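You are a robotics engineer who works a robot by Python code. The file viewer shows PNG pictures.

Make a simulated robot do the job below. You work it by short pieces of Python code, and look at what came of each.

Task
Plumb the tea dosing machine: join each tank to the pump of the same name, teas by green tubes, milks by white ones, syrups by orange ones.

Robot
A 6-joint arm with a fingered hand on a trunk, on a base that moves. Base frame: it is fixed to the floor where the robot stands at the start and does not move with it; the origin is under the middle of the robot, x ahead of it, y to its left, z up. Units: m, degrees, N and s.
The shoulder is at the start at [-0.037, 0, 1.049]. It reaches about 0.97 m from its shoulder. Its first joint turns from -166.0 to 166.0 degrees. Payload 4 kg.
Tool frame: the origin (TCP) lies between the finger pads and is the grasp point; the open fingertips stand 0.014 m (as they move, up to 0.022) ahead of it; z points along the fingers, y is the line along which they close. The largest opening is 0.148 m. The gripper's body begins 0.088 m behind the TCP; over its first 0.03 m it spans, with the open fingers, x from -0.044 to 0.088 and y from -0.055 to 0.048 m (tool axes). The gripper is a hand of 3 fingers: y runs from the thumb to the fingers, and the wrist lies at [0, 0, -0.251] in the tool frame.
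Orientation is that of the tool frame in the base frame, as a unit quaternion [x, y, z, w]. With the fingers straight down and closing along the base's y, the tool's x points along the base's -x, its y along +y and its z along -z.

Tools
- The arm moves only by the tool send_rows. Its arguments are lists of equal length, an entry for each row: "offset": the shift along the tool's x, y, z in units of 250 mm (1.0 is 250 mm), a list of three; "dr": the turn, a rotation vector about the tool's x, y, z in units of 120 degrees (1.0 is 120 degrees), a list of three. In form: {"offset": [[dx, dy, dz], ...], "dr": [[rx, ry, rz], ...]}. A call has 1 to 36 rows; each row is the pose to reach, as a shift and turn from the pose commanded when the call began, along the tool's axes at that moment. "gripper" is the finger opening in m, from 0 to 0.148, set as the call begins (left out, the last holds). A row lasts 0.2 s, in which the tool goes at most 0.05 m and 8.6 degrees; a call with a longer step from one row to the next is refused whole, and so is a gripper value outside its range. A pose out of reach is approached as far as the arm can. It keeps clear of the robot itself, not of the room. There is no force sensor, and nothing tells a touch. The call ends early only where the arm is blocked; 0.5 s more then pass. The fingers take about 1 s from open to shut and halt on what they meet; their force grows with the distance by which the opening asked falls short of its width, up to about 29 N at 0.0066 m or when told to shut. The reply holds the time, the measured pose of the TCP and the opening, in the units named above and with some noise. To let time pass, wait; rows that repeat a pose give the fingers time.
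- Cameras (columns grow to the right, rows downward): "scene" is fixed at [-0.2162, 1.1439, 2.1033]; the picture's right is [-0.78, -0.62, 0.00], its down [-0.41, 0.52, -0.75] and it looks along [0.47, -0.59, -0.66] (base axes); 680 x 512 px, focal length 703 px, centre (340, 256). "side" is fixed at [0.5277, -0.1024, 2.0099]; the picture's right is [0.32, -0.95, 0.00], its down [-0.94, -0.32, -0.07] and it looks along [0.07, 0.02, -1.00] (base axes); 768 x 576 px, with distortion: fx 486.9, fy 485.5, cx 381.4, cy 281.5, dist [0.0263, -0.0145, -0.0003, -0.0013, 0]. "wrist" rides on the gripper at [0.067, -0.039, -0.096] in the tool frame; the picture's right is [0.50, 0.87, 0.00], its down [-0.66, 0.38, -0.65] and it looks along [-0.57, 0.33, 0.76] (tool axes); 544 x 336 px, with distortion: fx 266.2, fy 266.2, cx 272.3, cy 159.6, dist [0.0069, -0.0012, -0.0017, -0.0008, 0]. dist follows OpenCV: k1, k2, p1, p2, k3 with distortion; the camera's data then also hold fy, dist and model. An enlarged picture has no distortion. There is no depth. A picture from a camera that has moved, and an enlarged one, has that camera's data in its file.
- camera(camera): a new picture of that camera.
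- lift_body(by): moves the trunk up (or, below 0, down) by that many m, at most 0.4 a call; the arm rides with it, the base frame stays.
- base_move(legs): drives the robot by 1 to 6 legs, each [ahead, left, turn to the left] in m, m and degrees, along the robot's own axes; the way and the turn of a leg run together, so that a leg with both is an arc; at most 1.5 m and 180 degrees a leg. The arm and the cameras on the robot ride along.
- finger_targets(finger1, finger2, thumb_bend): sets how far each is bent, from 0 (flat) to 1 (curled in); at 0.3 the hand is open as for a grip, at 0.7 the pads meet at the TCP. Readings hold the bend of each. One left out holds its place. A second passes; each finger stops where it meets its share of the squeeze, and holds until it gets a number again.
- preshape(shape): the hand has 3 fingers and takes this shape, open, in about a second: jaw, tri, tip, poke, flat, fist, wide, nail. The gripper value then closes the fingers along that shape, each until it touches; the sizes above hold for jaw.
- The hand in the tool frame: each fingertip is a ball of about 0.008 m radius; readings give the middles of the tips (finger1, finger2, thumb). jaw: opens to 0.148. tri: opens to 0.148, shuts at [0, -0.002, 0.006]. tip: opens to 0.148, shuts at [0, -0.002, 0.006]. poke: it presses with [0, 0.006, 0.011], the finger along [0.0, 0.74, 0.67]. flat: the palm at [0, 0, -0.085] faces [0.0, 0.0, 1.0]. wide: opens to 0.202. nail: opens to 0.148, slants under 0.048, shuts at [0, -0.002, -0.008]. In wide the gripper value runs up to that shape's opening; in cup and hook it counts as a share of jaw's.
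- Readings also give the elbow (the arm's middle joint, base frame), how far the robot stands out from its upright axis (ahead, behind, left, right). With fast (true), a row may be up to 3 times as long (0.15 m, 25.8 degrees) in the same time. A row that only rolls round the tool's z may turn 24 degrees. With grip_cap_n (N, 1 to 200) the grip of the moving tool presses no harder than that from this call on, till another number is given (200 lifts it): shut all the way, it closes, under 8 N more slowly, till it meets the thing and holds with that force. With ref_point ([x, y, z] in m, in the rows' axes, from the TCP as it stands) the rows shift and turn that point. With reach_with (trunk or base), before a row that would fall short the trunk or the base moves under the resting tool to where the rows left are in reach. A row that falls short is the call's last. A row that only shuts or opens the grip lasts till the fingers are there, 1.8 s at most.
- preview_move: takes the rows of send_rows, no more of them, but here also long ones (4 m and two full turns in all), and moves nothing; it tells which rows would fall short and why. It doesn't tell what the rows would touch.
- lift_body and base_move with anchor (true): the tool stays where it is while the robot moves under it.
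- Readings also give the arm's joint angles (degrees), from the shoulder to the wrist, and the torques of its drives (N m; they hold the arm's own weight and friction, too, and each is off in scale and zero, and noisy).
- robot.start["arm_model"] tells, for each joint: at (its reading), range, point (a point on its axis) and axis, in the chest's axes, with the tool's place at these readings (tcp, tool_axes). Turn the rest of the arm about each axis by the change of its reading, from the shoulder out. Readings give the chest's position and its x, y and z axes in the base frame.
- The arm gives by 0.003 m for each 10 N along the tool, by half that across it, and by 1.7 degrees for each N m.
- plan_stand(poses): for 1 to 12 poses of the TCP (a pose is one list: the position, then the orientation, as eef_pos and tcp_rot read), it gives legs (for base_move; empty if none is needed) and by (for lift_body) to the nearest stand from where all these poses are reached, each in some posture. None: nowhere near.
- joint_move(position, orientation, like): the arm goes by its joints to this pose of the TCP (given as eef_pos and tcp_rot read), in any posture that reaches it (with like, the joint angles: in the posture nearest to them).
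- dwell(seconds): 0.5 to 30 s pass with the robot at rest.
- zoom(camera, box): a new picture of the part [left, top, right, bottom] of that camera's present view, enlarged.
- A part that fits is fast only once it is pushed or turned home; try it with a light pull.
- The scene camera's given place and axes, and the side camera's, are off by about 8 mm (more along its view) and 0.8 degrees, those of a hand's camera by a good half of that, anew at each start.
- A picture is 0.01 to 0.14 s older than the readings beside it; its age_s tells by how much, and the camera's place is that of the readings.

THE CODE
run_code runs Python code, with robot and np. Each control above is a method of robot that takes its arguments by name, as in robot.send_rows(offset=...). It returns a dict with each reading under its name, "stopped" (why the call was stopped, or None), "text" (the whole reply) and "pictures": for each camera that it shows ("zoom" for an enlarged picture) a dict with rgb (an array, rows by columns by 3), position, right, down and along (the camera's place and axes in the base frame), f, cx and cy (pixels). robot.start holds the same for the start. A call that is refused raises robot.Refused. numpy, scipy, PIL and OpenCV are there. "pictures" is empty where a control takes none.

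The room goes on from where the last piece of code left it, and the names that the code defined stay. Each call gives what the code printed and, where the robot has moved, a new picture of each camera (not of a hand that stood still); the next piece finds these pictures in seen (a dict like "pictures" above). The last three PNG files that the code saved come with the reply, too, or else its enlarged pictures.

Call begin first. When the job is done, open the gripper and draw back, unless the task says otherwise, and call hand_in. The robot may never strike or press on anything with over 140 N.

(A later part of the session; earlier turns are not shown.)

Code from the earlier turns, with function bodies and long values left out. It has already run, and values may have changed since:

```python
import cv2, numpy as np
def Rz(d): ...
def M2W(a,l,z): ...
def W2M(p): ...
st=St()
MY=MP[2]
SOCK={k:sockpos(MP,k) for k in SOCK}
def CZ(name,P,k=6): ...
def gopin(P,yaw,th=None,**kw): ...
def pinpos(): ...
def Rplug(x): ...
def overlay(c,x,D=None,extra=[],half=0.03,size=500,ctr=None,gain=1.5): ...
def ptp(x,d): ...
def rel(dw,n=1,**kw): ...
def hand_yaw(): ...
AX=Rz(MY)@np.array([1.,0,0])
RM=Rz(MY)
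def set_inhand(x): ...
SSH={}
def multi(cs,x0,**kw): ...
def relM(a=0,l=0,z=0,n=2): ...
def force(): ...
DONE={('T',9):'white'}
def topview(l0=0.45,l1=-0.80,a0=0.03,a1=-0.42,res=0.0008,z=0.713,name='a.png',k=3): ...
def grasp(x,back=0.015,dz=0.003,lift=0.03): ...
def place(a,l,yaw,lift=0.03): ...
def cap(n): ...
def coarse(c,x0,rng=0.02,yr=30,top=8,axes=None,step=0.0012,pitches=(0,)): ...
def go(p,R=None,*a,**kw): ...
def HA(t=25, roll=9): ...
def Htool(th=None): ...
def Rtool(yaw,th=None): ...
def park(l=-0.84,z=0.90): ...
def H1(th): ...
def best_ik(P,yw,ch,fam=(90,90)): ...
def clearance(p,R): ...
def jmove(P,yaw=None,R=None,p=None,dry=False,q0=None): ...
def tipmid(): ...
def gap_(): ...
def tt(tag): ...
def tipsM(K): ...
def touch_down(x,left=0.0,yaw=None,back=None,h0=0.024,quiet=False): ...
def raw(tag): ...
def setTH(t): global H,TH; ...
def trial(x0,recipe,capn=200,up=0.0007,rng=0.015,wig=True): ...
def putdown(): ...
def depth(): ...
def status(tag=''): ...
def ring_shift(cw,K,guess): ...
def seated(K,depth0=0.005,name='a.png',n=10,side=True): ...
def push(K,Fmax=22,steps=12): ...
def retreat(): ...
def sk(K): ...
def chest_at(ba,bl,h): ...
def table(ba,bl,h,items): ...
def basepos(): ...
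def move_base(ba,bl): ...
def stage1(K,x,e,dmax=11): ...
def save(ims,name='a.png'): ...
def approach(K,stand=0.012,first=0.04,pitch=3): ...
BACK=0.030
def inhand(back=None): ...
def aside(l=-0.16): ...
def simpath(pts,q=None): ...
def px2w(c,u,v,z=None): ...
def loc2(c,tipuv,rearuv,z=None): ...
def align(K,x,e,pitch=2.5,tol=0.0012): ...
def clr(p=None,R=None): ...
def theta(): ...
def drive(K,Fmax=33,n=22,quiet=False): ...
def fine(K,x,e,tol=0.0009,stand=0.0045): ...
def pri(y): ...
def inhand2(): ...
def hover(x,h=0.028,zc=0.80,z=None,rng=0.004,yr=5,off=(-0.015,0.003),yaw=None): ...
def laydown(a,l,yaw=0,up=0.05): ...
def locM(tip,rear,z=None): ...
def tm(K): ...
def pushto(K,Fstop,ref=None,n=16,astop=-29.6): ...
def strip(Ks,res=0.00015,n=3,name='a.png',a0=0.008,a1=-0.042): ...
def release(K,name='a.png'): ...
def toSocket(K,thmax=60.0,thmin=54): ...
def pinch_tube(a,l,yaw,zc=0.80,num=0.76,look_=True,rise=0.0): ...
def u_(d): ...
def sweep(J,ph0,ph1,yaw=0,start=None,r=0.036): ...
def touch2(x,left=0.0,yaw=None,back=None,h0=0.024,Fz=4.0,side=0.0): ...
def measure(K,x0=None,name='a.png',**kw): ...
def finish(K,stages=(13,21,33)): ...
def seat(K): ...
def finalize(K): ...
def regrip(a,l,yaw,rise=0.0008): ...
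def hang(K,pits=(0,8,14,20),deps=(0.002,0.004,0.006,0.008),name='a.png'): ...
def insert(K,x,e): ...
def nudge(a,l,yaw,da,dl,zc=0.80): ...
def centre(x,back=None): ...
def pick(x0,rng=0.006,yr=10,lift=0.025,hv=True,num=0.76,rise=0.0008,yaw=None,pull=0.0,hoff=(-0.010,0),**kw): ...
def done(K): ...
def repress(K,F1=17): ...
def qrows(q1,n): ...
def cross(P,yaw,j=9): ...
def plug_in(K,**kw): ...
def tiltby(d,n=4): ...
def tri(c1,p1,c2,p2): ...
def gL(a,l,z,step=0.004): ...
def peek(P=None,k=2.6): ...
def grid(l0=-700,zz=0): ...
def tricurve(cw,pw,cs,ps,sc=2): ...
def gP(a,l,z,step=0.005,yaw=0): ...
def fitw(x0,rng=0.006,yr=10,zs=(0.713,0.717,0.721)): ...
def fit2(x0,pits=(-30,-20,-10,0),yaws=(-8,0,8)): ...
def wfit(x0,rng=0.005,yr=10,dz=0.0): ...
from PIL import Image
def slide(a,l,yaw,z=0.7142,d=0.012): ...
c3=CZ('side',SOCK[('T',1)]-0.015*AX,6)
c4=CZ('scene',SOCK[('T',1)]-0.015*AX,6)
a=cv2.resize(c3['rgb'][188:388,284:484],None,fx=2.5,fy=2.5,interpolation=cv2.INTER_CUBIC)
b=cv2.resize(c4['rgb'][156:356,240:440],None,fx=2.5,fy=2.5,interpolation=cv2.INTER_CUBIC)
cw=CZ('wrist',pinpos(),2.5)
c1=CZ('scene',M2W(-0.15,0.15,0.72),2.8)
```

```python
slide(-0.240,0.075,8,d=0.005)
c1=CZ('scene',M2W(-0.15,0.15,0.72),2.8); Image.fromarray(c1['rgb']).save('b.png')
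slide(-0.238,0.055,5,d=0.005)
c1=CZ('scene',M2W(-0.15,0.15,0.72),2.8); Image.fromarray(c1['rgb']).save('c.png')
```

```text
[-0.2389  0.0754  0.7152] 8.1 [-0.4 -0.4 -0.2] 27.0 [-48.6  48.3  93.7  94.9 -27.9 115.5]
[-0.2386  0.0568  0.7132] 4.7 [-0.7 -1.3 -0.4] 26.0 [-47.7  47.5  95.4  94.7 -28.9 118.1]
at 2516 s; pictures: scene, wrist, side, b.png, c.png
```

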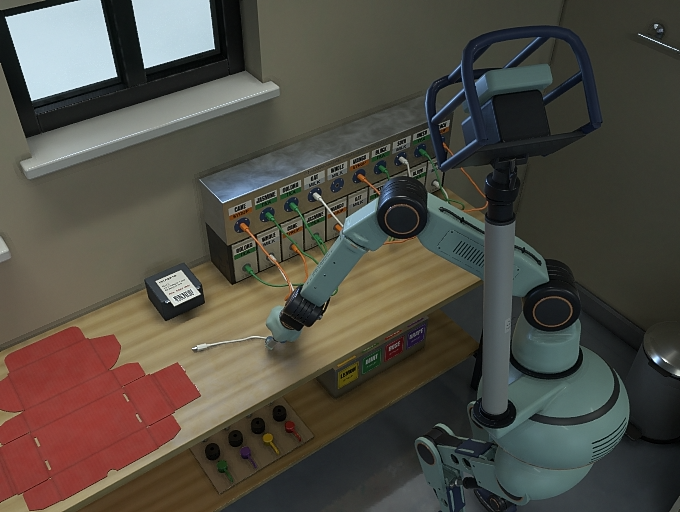

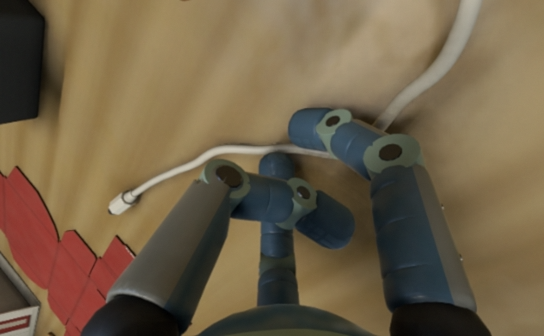

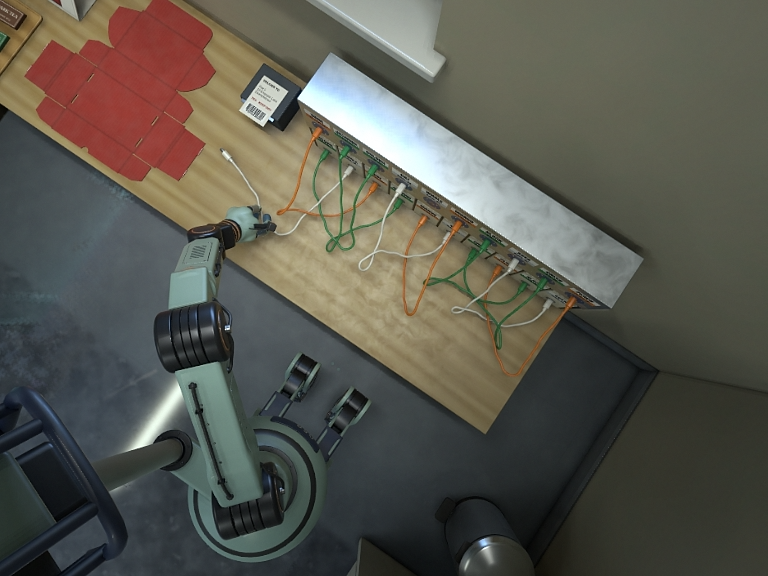

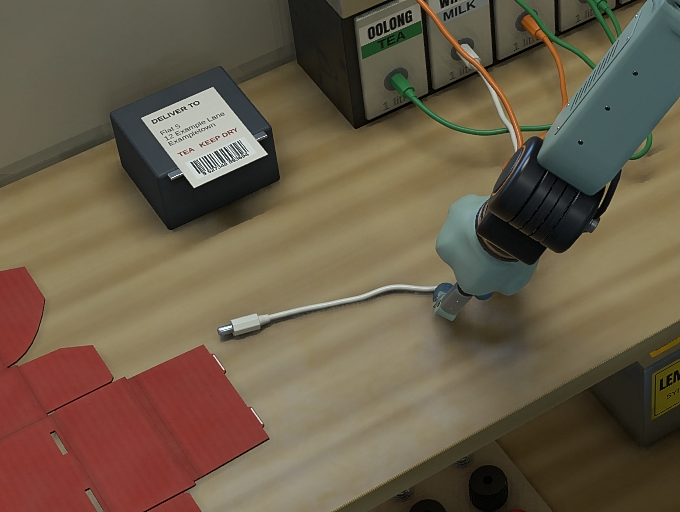

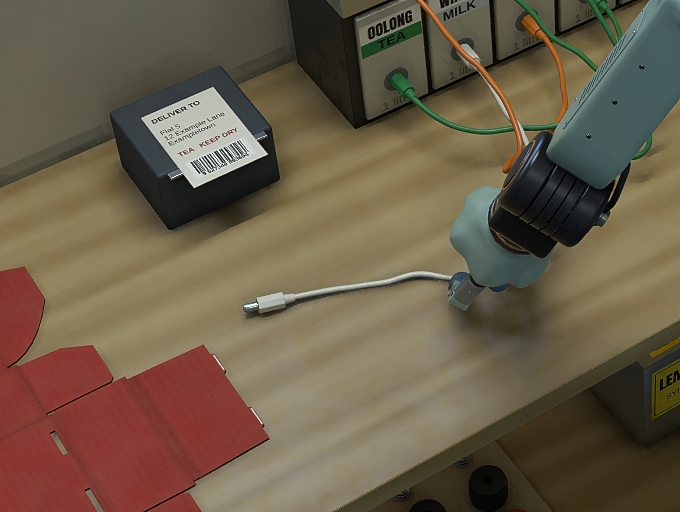

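```python
slide(-0.238,0.042,5,d=0.005)
ims=[]
for i in range(12):
    rel([0,0,0.0015],1)
    if i in (3,7,11): ims.append(cv2.resize(CZ('scene',M2W(-0.15,0.15,0.72),2.8)['rgb'],None,fx=0.65,fy=0.65))
Image.fromarray(np.hstack(ims)).save('b.png'); print(W2M(pinpos()))
```

```text
[-0.239   0.0408  0.7144] 5.2 [ 0.5 -0.9 -1.7] 25.9 [-46.5  46.1  98.6  90.3 -27.9 121.5]
[-0.2387  0.0412  0.7332]
at 2526 s; pictures: scene, wrist, side, b.png
```

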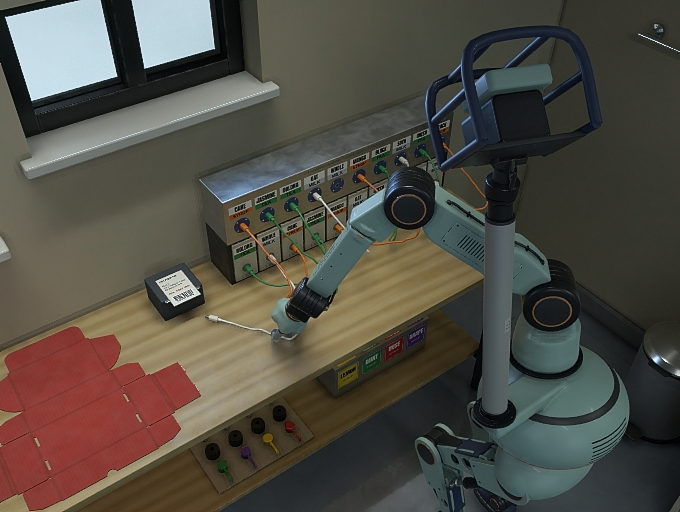

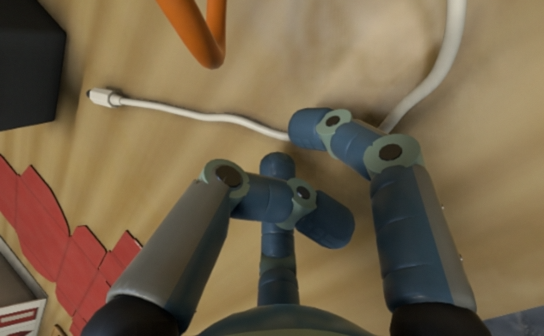

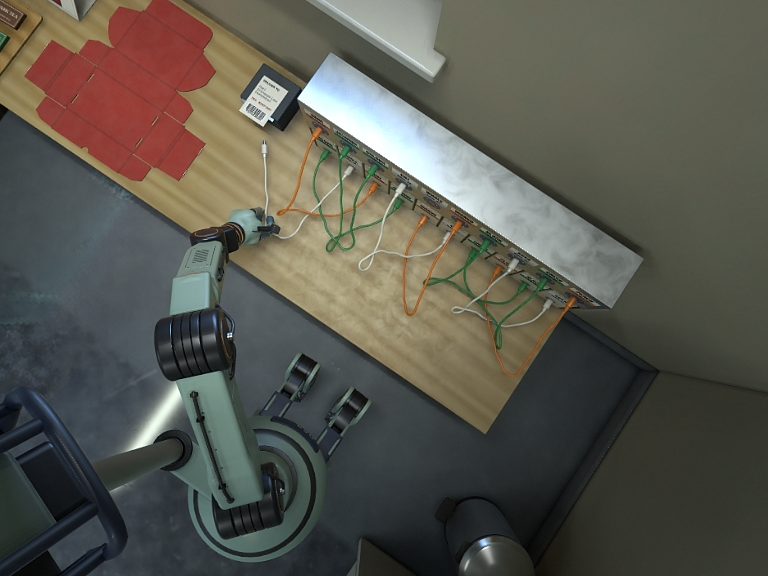

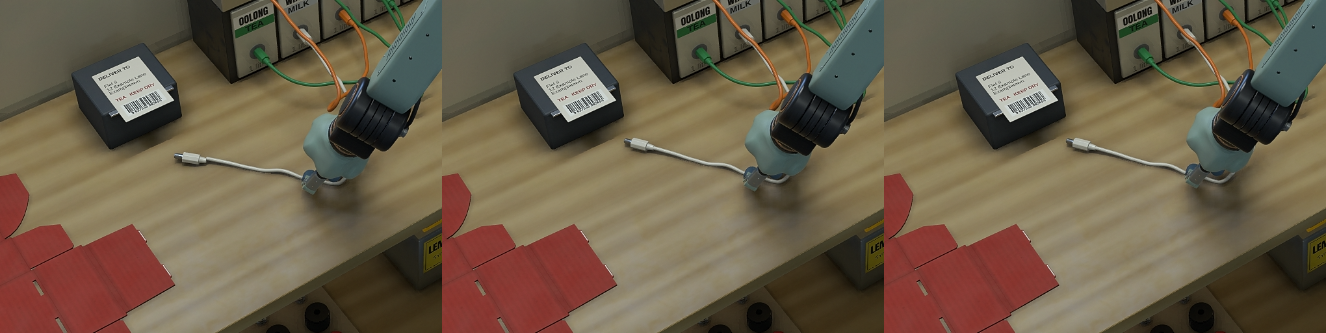

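```python
for i in range(10): rel(RM@np.array([0,0,0.0025]),1)
gopin(M2W(-0.26,0.045,0.785),MY+5,step=0.005)
gopin(M2W(-0.33,0.0,0.90),MY,step=0.02)
o=topview(0.35,-0.15,0.05,-0.35,0.0005)
```

```text
at 2536 s; pictures: scene, wrist, side, a.png
```

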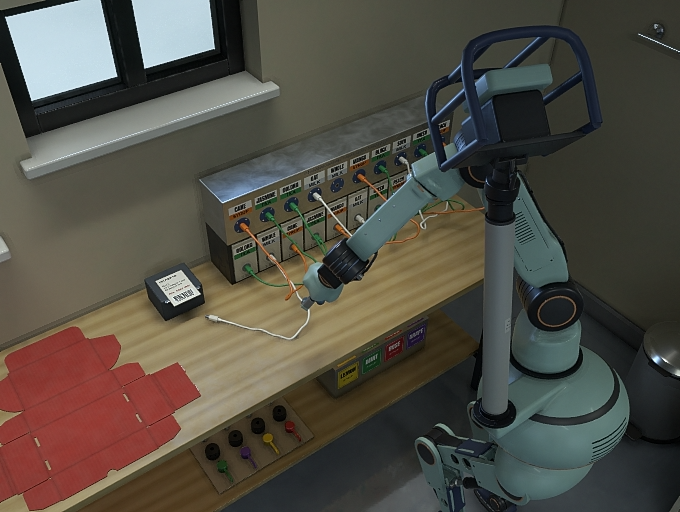

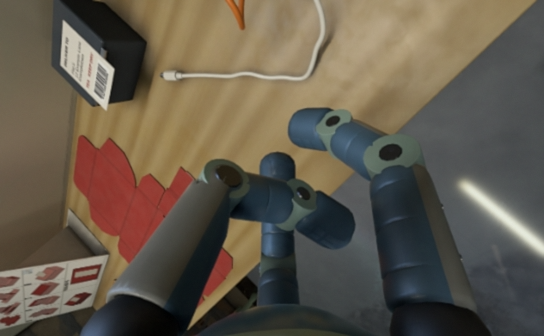

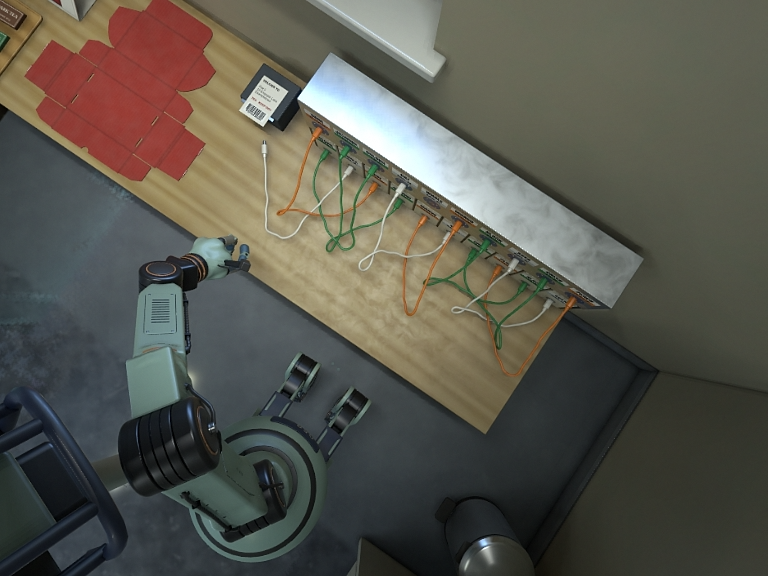

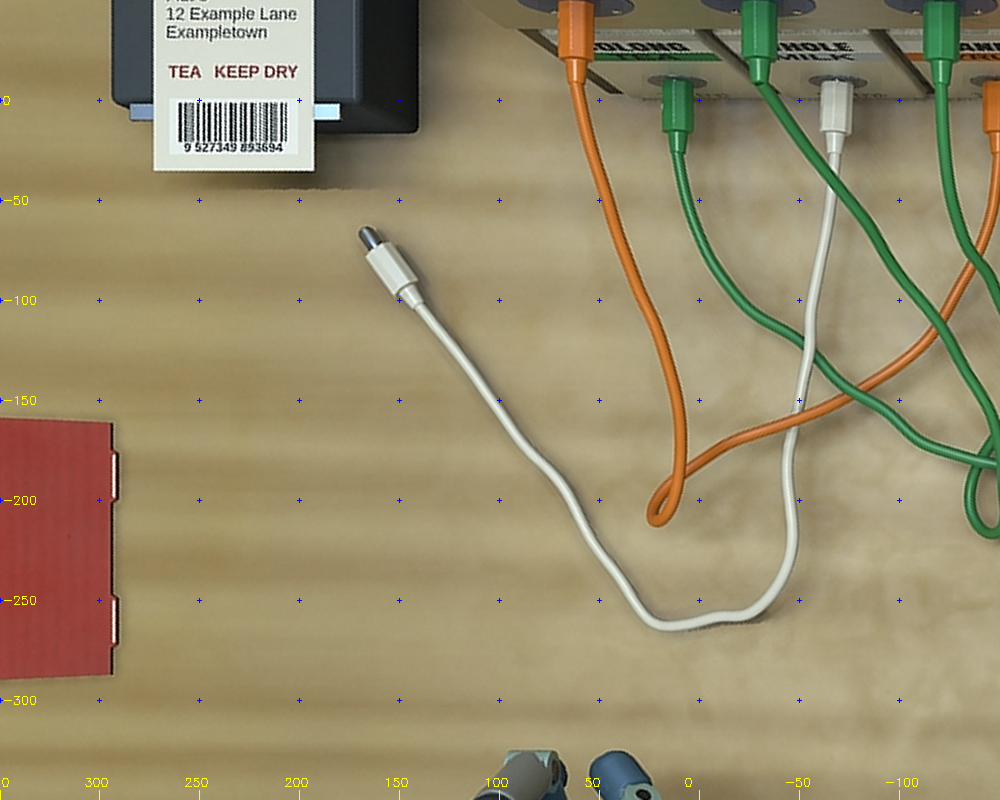

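```python
xw=locM((-64,168),(-93,147)); save(st.ims)
items=[('grasp',(-0.098,0.144,0.714),35),('up',(-0.16,0.11,0.80),35),('c1',(-0.27,0.05,0.86),30),('c2',(-0.28,-0.10,0.90),15),('c3',(-0.22,-0.22,0.93),5),('c4',(-0.11,-0.30,0.92),0),sk(('P',4))]
for bl in (-0.08,-0.03,0.0,0.05):
    table(-0.685,bl,1.03,items)
```

```text
side [-0.0753  0.1607  0.713 ] [ 36.2  -0.6 -28. ] [(67, 0.93, 0.8)]
-- base -0.685 -0.08 1.03
grasp [array([-16.,  44.,  95.,  93.,   8.,  69.])]
up [array([-14.,  27., 112.,  92.,   9.,  69.])]
c1 [array([-11.,   7., 135., 115.,   9.,  47.])]
c2 [array([ 11.,  -1., 138.,  80.,  15.,  79.])]
c3 [array([ 24.,   5., 121.,  57.,  23., 103.])]
c4 [array([ 26.,  22.,  96.,  41.,  27., 122.])]
('P', 4) [array([ 24.,  34.,  76.,  31.,  32., 135.])]
-- base -0.685 -0.03 1.03
grasp [array([-11.,  43.,  97.,  96.,  11.,  62.])]
up [array([ -8.,  26., 114.,  91.,  13.,  65.])]
c1 [array([ -2.,   6., 136., 101.,  15.,  54.])]
c2 [array([ 20.,   0., 135.,  77.,  22.,  76.])]
c3 [array([ 31.,   8., 117.,  57.,  28.,  98.])]
c4 [array([ 31.,  26.,  90.,  43.,  32., 119.])]
('P', 4) [array([ 28.,  38.,  70.,  33.,  37., 132.])]
-- base -0.685 0.0 1.03
grasp [array([-7., 42., 99., 95., 14., 60.])]
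up [array([ -4.,  26., 114.,  89.,  15.,  64.])]
c1 [array([  3.,   6., 136.,  95.,  18.,  56.])]
c2 [array([ 25.,   2., 134.,  75.,  25.,  75.])]
c3 [array([ 34.,  11., 114.,  57.,  31.,  96.])]
c4 [array([ 34.,  28.,  86.,  43.,  35., 117.])]
('P', 4) [array([ 30.,  41.,  65.,  33.,  40., 130.])]
-- base -0.685 0.05 1.03
grasp [array([ -2.,  42., 100.,  92.,  17.,  59.])]
up [array([  2.,  26., 115.,  85.,  20.,  63.])]
c1 [array([ 12.,   7., 135.,  87.,  23.,  57.])]
c2 [array([ 32.,   5., 130.,  71.,  31.,  73.])]
c3 [array([ 40.,  15., 109.,  56.,  35.,  94.])]
c4 [array([ 38.,  33.,  79.,  42.,  39., 116.])]
('P', 4) [array([ 34.,  46.,  55.,  33.,  46., 129.])]
at 2536 s; pictures: a.png
```

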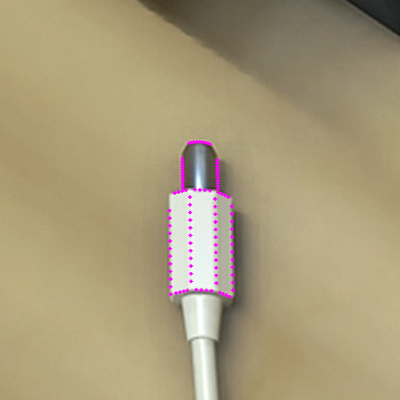

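```python
gopin(M2W(-0.31,-0.10,0.97),MY,step=0.025)
move_base(-0.685,0.0)
jmove(M2W(-0.22,0.13,0.95),MY+36); print(st.q,W2M(pinpos()),st.ch[0])
gopin(M2W(-0.13,0.135,0.84),MY+36,step=0.02)
xw=hover(xw,rng=0.006,yr=8,off=(-0.010,0)); save(st.ims); print(st.ok)
```

```text
base (array([-0.6881, -0.001 ]), np.float64(-0.2639732630235496)) hand [-0.3123  0.2526  0.9703]
jmove [ -8.   3. 120.  40.  21. 117.] clear 0.169 zmin 0.95
[ -8.2   3.3 120.2  41.   21.1 116.1] [-0.2195  0.1295  0.9486] [0.1624 0.3709 1.0339]
wrist [-0.0759  0.1612  0.7132] [ 36.9  -0.2 -35.2] [(67, 0.79, 0.67)] d [-0.2  0.6  0.5] q [ -6.7  39.  100.7  88.6  14.6  65.4]
True
at 2549 s; pictures: scene, wrist, side, a.png
```

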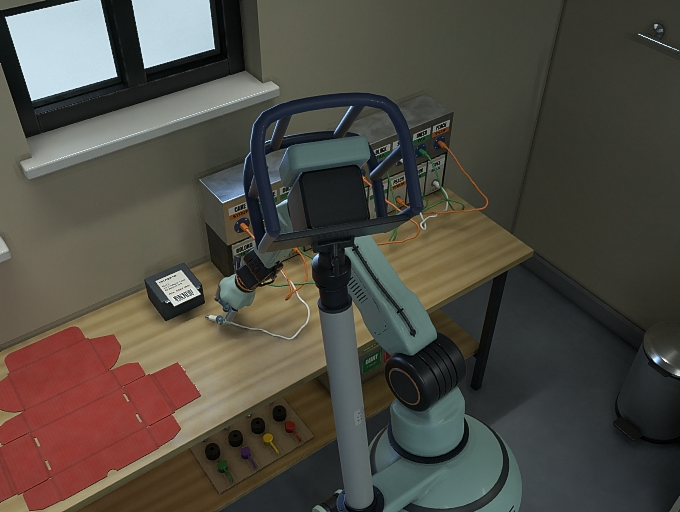

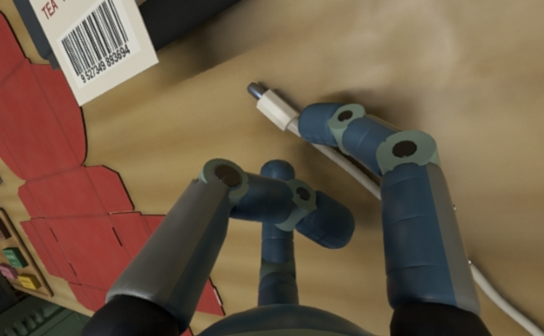

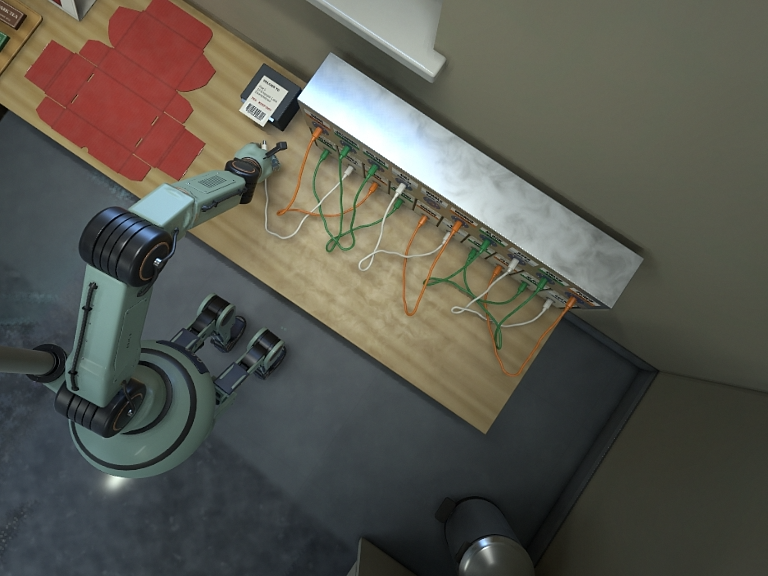

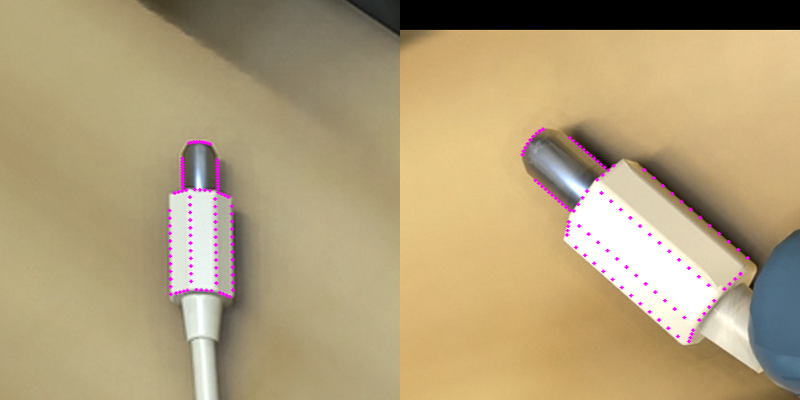

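```python
x=pick(xw,hv=False,lift=0.025); print(st.ok,W2M(pinpos()),st.q)
```

```text
down 4 [-1.1 -0.6  2.7] [  1.5 -13.5   0.8   0.4  13.3   1.1] [-0.8  0.8 -5.5] from [  0.1 -11.9   0.3   0.5  13.1   0.5]
  centre [ 1.9 -0.2  0.2] yaw -0.4 [(66, 0.98, 0.74)]
  centre [ 2.   0.8 -0. ] yaw -0.5 [(65, 0.95, 0.74)]
shut [ 4.3 -9.4  5.3  4.4  8.5  5.4] gap 17.9 [0.7, 0.7, 1.0]
lifted [ 4.3 -9.4  5.3  4.4  8.5  5.4] gap 17.9 [0.7, 0.7, 1.0]
in hand: yaw 1.4 pitch -0.5 roll -18.1 tips in plug [-30.9  -0.1  -0.1] gap 17.9 [(63, 0.83, 0.73)]
True [-0.0979  0.1439  0.7383] [-7.1 40.6 97.7 82.9 14.8 70.9]
at 2561 s; pictures: scene, wrist, side, a.png
```

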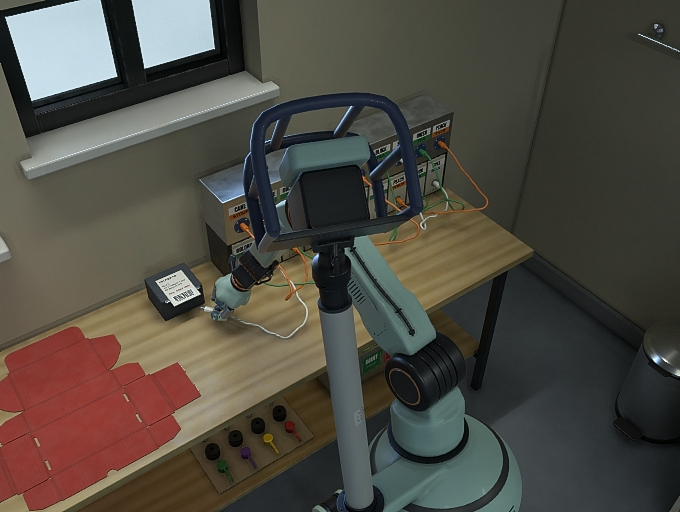

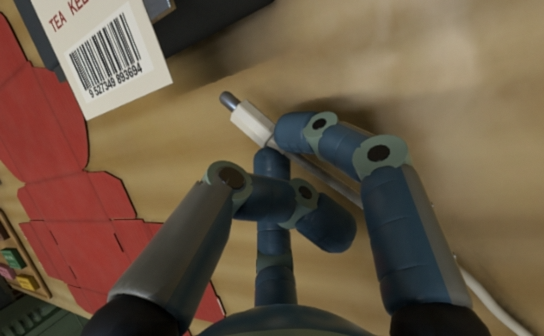

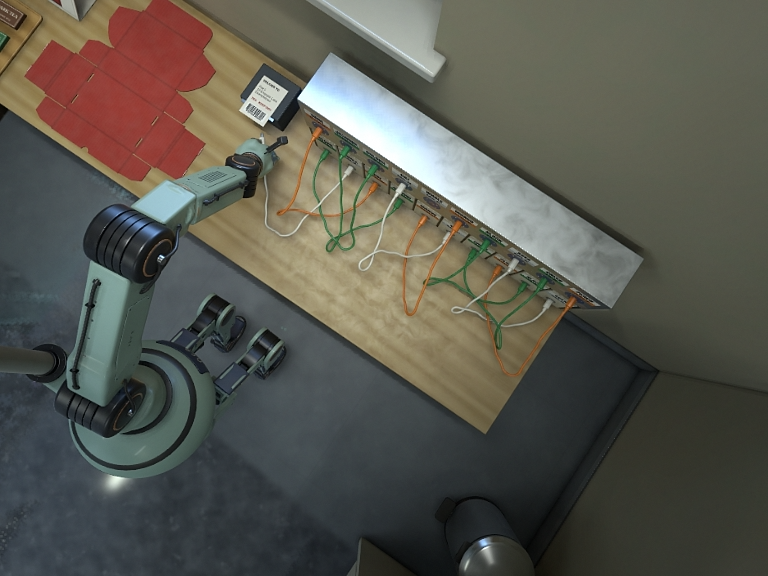

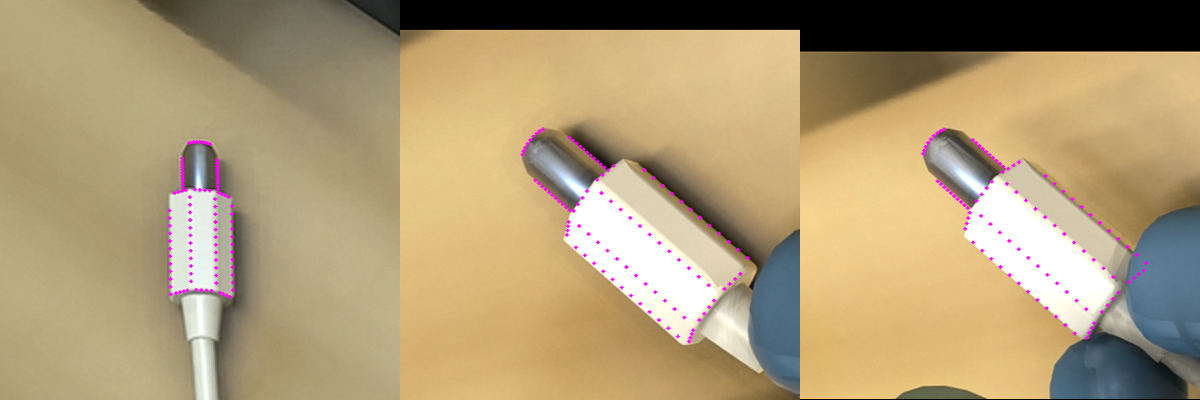

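```python
pts=[(-0.16,0.11,0.79,35),(-0.24,0.07,0.86,30),(-0.27,-0.02,0.905,22),(-0.27,-0.12,0.925,14)]
simpath(pts)
for (a,l,z,yw) in pts:
    gopin(M2W(a,l,z),MY+yw,step=0.012,astep=3); tt(str(l))
x=inhand()
```

```text
(-0.16, 0.11, 0.79, 35) [ -4.  28. 114.  94.  16.  59.] 0.0 min|J6| 15 clear 0.111
(-0.24, 0.07, 0.86, 30) [ -1.  10. 130.  92.  15.  63.] 0.0 min|J6| 15 clear 0.198
(-0.27, -0.02, 0.905, 22) [ 13.   1. 134.  74.  21.  79.] 0.0 min|J6| 16 clear 0.238
(-0.27, -0.12, 0.925, 14) [ 27.   2. 129.  65.  28.  84.] 0.0 min|J6| 22 clear 0.248
0.11 [ 4.3 -9.4  5.3  4.4  8.5  5.4] gap 17.9 [0.7, 0.7, 1.0]
0.07 [ 4.3 -9.4  5.3  4.4  8.5  5.4] gap 17.9 [0.71, 0.7, 1.0]
-0.02 [ 4.3 -9.4  5.3  4.4  8.5  5.4] gap 17.9 [0.71, 0.7, 1.0]
-0.12 [ 4.3 -9.4  5.3  4.4  8.5  5.4] gap 17.9 [0.71, 0.7, 1.0]
in hand: yaw 0.7 pitch 17.9 roll 18.7 tips in plug [-31.3  -1.6   3.4] gap 17.9 [(74, 1.0, 0.78)]
at 2570 s; pictures: scene, wrist, side, a.png
```

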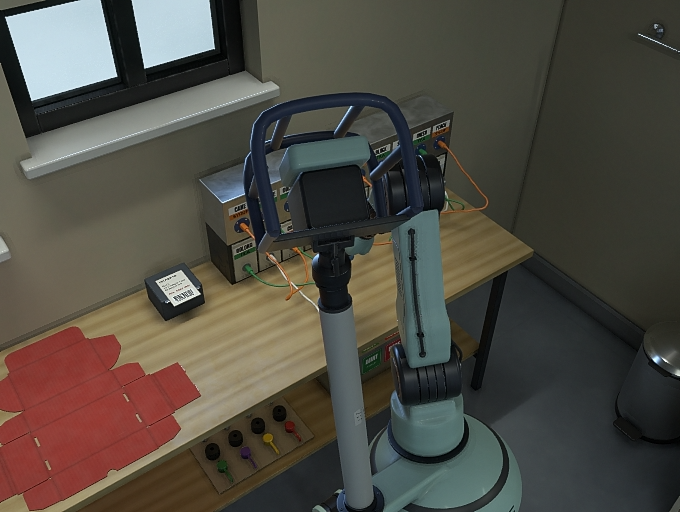

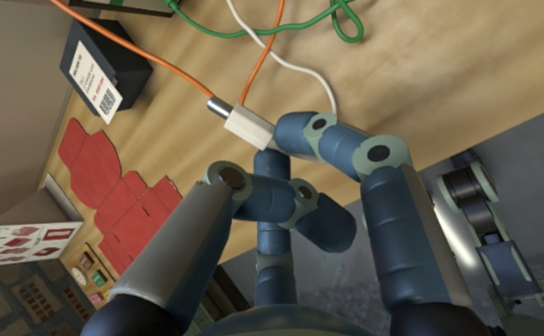

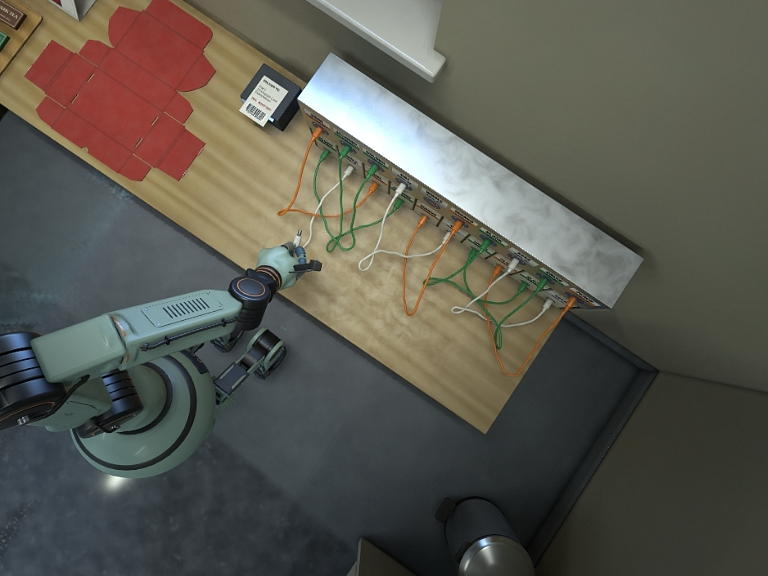

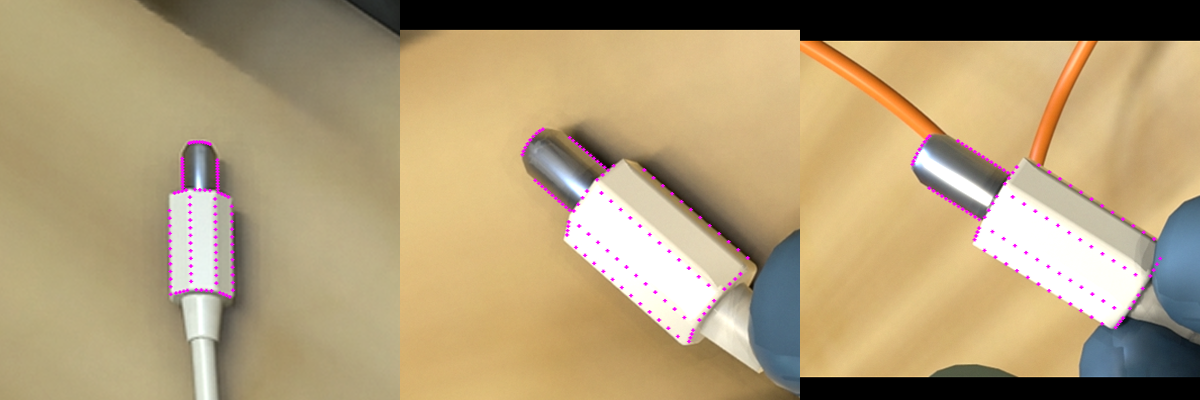

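```python
pts=[(-0.25,-0.21,0.92,8),(-0.21,-0.30,0.915,5)]
simpath(pts)
for (a,l,z,yw) in pts:
    gopin(M2W(a,l,z),MY+yw,step=0.010,astep=3); tt(str(l))
st.ims=[]; x=inhand()
c2=CZ('side',M2W(-0.18,-0.18,0.8),3.0); Image.fromarray(c2['rgb']).save('c.png')
```

```text
(-0.25, -0.21, 0.92, 8) [ 36.  10. 120.  63.  31.  86.] 0.0 min|J6| 28 clear 0.236
(-0.21, -0.3, 0.915, 5) [ 41.  20. 104.  56.  36.  92.] 0.0 min|J6| 32 clear 0.199
-0.21 [ 4.3 -9.4  5.3  3.6  8.1  5.2] gap 17.5 [0.7, 0.7, 1.0]
-0.3 [ 4.3 -9.4  5.3  3.6  8.1  5.2] gap 17.5 [0.7, 0.7, 1.0]
in hand: yaw 3.4 pitch 6.2 roll -12.3 tips in plug [-29.8   2.4  -6.7] gap 17.5 [(65, 0.8, 0.67)]
at 2574 s; pictures: scene, wrist, side, a.png, c.png
```

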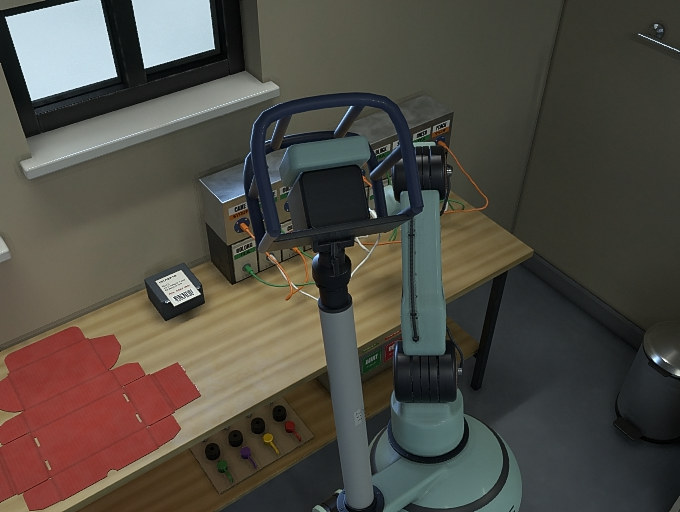

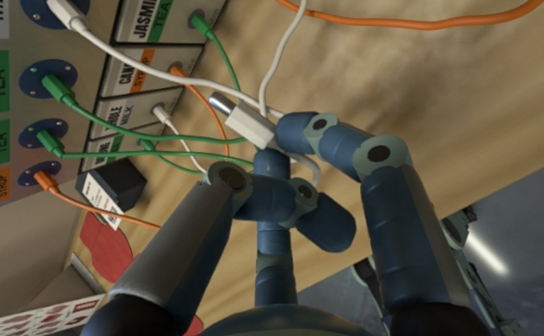

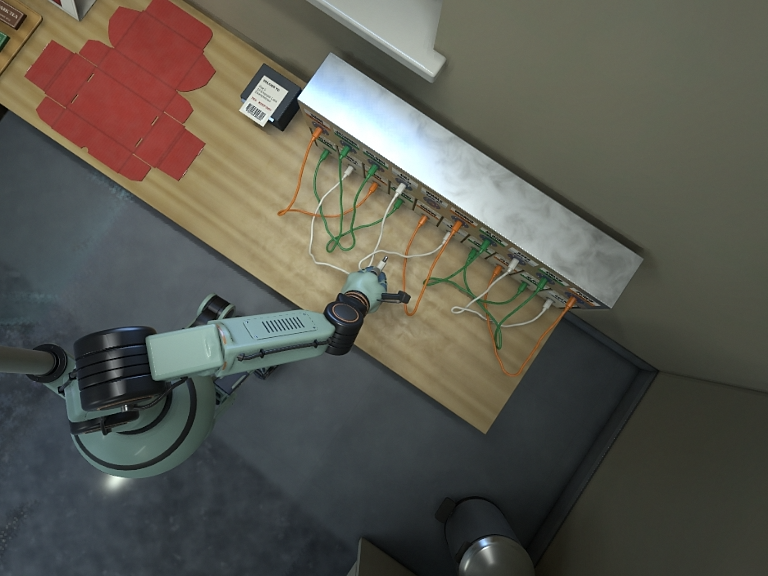

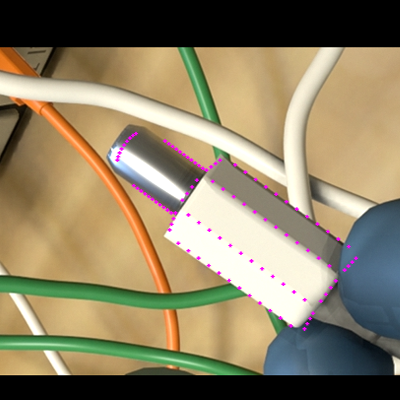

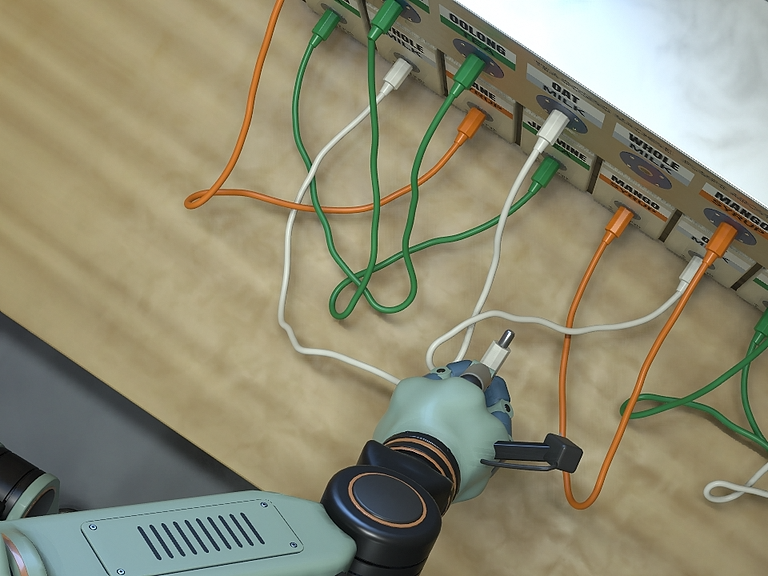

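```python
gopin(M2W(-0.15,-0.312,0.91),MY+2,step=0.008,astep=3); tt('e')
gopin(M2W(-0.095,-0.312,0.90),MY,step=0.008,astep=3); tt('f'); print(st.q)
def inhand3(pits=(0,8,16,24,32)):
    m=tipmid(); yw=hand_yaw(); x0=np.r_[m+Rz(yw)@[BACK,0,0.006],yw,15,0]
    cw=CZ('wrist',ptp(x0,[-0.006,0,0]),3.4); cs=CZ('side',x0[:3]); Kn=min(SSH,key=lambda k:np.linalg.norm(SOCK[k]-x0[:3])); cs['position']=cs['position']+SSH[Kn]
    def pri(y):
        d=Rplug([0,0,0,y[3],y[4],0]).T@(m-y[:3]); return [d[1]/0.0015,(d[2]-0.002)/0.003,(d[0]+0.0305)/0.002]
    starts=[]
    for p in pits:
        for dy in (-8,0,8):
            for dz in (0,0.003):
                R_=Rplug([0,0,0,yw+dy,p,0]); starts.append(np.r_[m+R_@[0.0305,0,-dz],yw+dy,p,0])
    x,q_=multi([cw],x0,prior=pri,starts=starts)
    print('wrist: yaw',round(x[3]-yw,1),'pitch',round(x[4],1),'roll',round(x[5],1),'tips in plug',(Rplug([0,0,0,x[3],x[4],0]).T@(m-x[:3])*1000).round(1),q_)
    st.ims=[overlay(c,x,size=450,half=0.035) for c in (cw,cs)]; save(st.ims); set_inhand(x); return x
x=inhand3()
```

```text
e [ 4.3 -9.4  5.3  3.6  8.1  5.2] gap 17.5 [0.7, 0.7, 1.0]
f [ 3.9 -9.4  4.7  3.6  8.1  5.2] gap 17.5 [0.7, 0.7, 1.0]
[ 33.3  33.   81.9  42.4  34.1 117.3]
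wrist: yaw -6.5 pitch 11.8 roll -17.1 tips in plug [-32.3  -1.3   0.8] [(76, 0.92, 0.72)]
at 2579 s; pictures: scene, wrist, side, a.png
```

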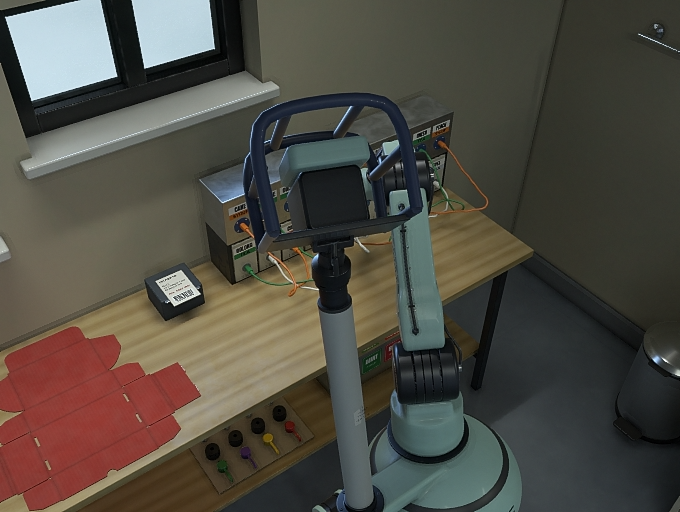

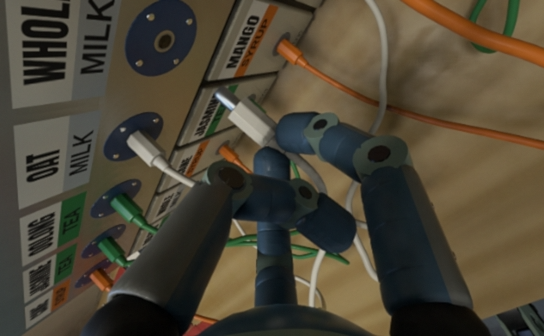

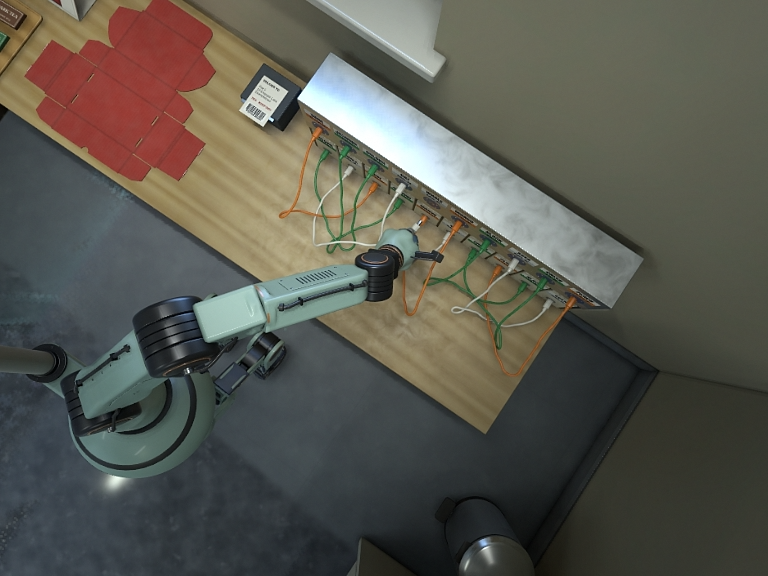

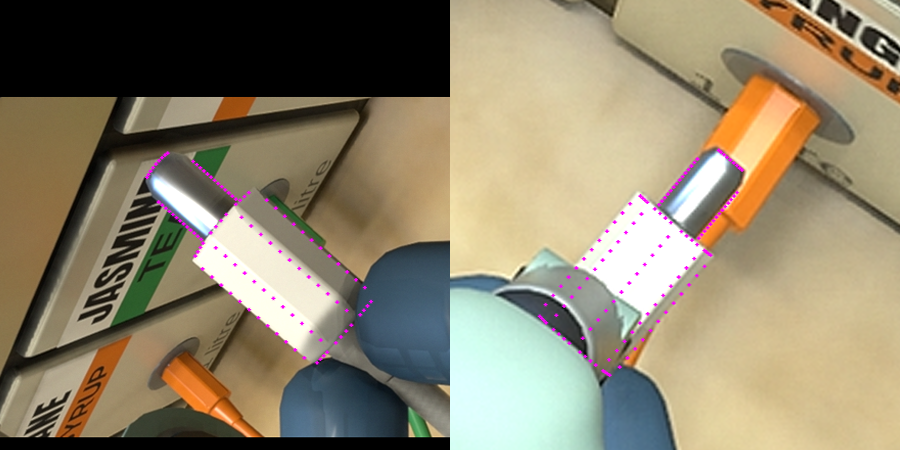

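```python
K=('P',4); plug_in(K,thmax=63)
```

```text
at socket [ 3.9 -9.4  4.7  3.6  8.1  5.2] gap 17.5 [0.7, 0.7, 1.0]
[ 31.3  41.3  63.9  29.3  46.5 127. ]
tip-socket mm [-11.29   0.07  -1.19] yaw -1.3 pitch 6.4 roll -8.0 [(76, 0.95, 0.78), (46, 0.57, 0.54)] hole False 0.99 wsh [ 0.3 -0.9 -0.4] wrist only [-11.3   0.2  -1.4] [-1.1  6.2] 0.78
tip-socket mm [-5.98  0.38 -0.12] yaw -0.5 pitch 6.7 roll 19.0 [(77, 0.94, 0.74), (48, 0.58, 0.53)] hole False 1.0 wsh [ 0.8 -0.9 -0.2] wrist only [-6.   0.3 -0.1] [-0.3  6.4] 0.75
[ 31.   42.   62.2  28.7  47.2 127.9] 63.1 6.2 True
[ 30.  48.  49.  25.  52. 134.   0.]
tips in plug [-31.2  -2.3   1.7]
a-43.7 l-2.4 z-2.8 g17.5 F[-0.4 -0.   0.4] | a-41.3 l-1.2 z-2.4 g17.5 F[ 1.1 -0.1  0.2] there
hang gap 10.8 [-0.1  6.2 25.8] [(41, 0.93)] cone [-40.6   0.5  -4.5] tips [-42.6  -0.4  -2.4] ring 0.75
[ 1.3 -0.2  1.2]
hang gap 9.5 [-1.2  4.2 19.6] [(41, 0.98)] cone [-39.4   1.   -3.3] tips [-42.4   0.8  -0.4] ring 0.95
[ 1.4 -0.5  1.4]
hang gap 9.8 [ 0.6  0.3 18.8] [(42, 0.93)] cone [-39.8  -0.4   0.5] tips [-39.4  -0.8   2.3] ring 0.67
hang gap 10.0 [ 1.9 -1.2 -8.1] [(42, 0.88)] cone [-40.   -1.5   1. ] tips [-39.3  -1.5   2. ] ring 0.65
a-39.9 l-0.3 z1.2 g18.2 F[ 3.5 -0.3  0.8] | a-37.2 l-0.1 z1.8 g18.2 F[ 4.1 -0.3  0.7] | a-35.8 l-1.4 z1.4 g18.1 F[ 5.1 -0.2  0.9] | a-35.8 l-0.4 z1.1 g17.7 F[ 7.3 -0.1  0.4] | a-35.2 l1.1 z0.7 g17.2 F[10.5  0.2 -0.5] force
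hang gap 5.4 [-1.6  4.2 -0.5] [(37, 0.97)] cone [-35.3   1.3  -2.7] tips [-36.    1.9   1. ] ring 0.87
a-34.2 l0.8 z2.6 g16.7 F[11.7 -0.3 -0.1] | a-32.9 l-1.4 z1.7 g17.4 F[13.7 -0.2 -1.2] force
hang gap 4.4 [-0.4  2.  -3. ] [(35, 0.94)] cone [-34.3   0.4  -1.2] tips [-33.4  -2.    1.2] ring 0.9
a-29.0 l-0.9 z1.2 g17.4 F[11.8 -0.2 -0.7] there
hang gap 0.3 [ 0.9 -0.5 -5.1] [(35, 0.91)] cone [-30.3  -0.3   0.1] tips [-29.    0.1   1.8] ring 0.85
0.32254343047552847 True
seat tips [-28.8  -8.2   2.4 -28.9   8.8   3. ] gap 17.0 F [10.9 -0.2 -0.2]
hang gap 0.0 [-0.8  2.5 20.1] [(35, 0.91)] cone [-30.    0.2  -1.1] tips [-29.    0.3   2.7] ring 0.87
at 2595 s; pictures: scene, wrist, side, a.png
```

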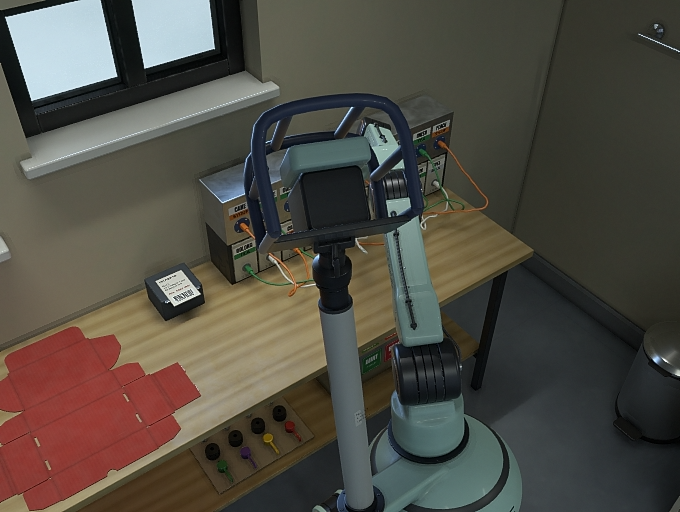

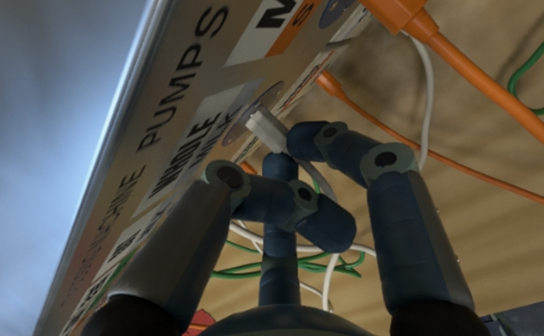

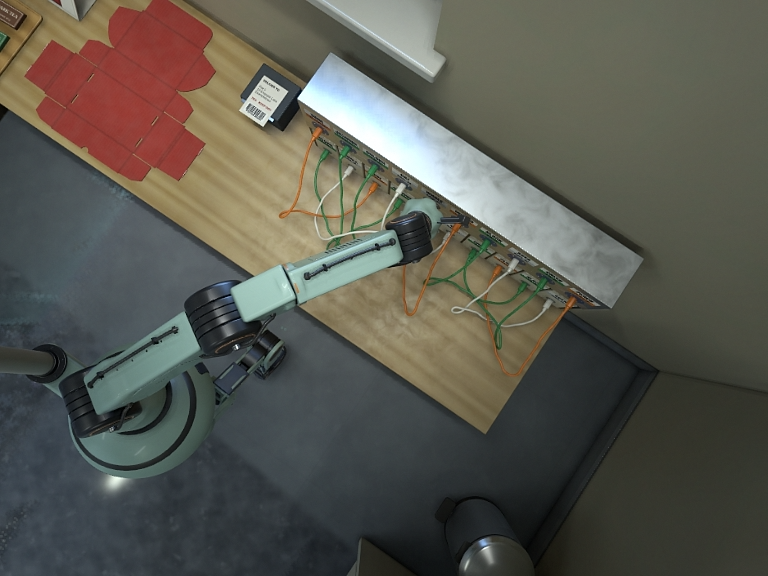

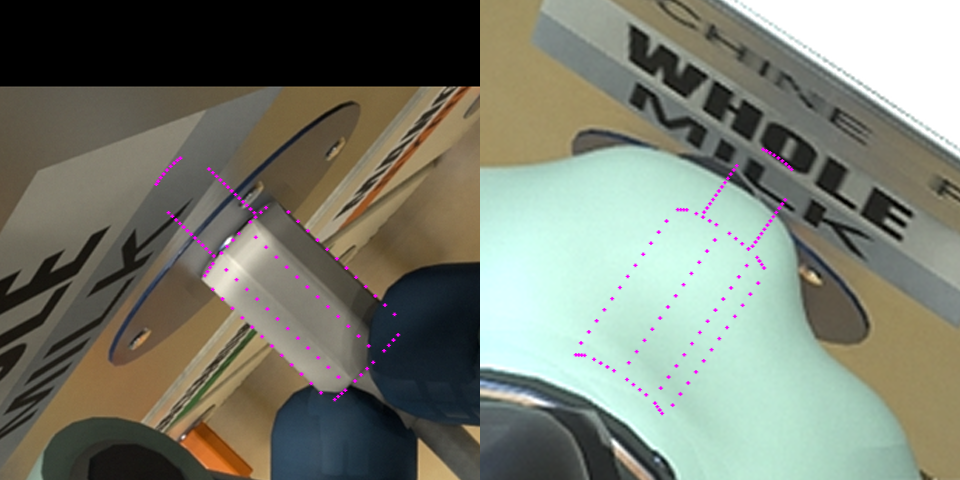

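```python
for i in range(4):
    F=force()
    if F[0]>18: break
    relM(2.0,np.clip(-0.2*F[1],-.7,.7),0.5); print(tm(K).round(1),force(),gap_(),clr().round(0))
    if gap_()>21 or clr().min()<5: break
x,C=hang(K,pits=(0,),deps=(0.013,),name='b.png')
done(K); print(DONE[K])
```

```text
[-29.    0.8   2.6] [12.8  0.4  0.2] 16.6 [ 0. 16. 10. 14. 44. 53.]
hang gap 0.4 [-1.7  3.3 16.9] [(36, 0.94)] cone [-30.3   0.6  -2. ] tips [-29.2  -0.3   1.9] ring 0.5
pull tips [-30.6  -7.6   4.4 -31.4   9.2   5.8] gap 16.9 F [-2.6  0.7  0.3]
('P', 4) gap mm 0.5 yaw -0.8 pitch -1.0 roll -15.8 [(36, 0.69), (40, 0.78)] ring 0.75 [ 0.8 -0.8  0.4]
0.5
at 2604 s; pictures: scene, wrist, side, b.png
```

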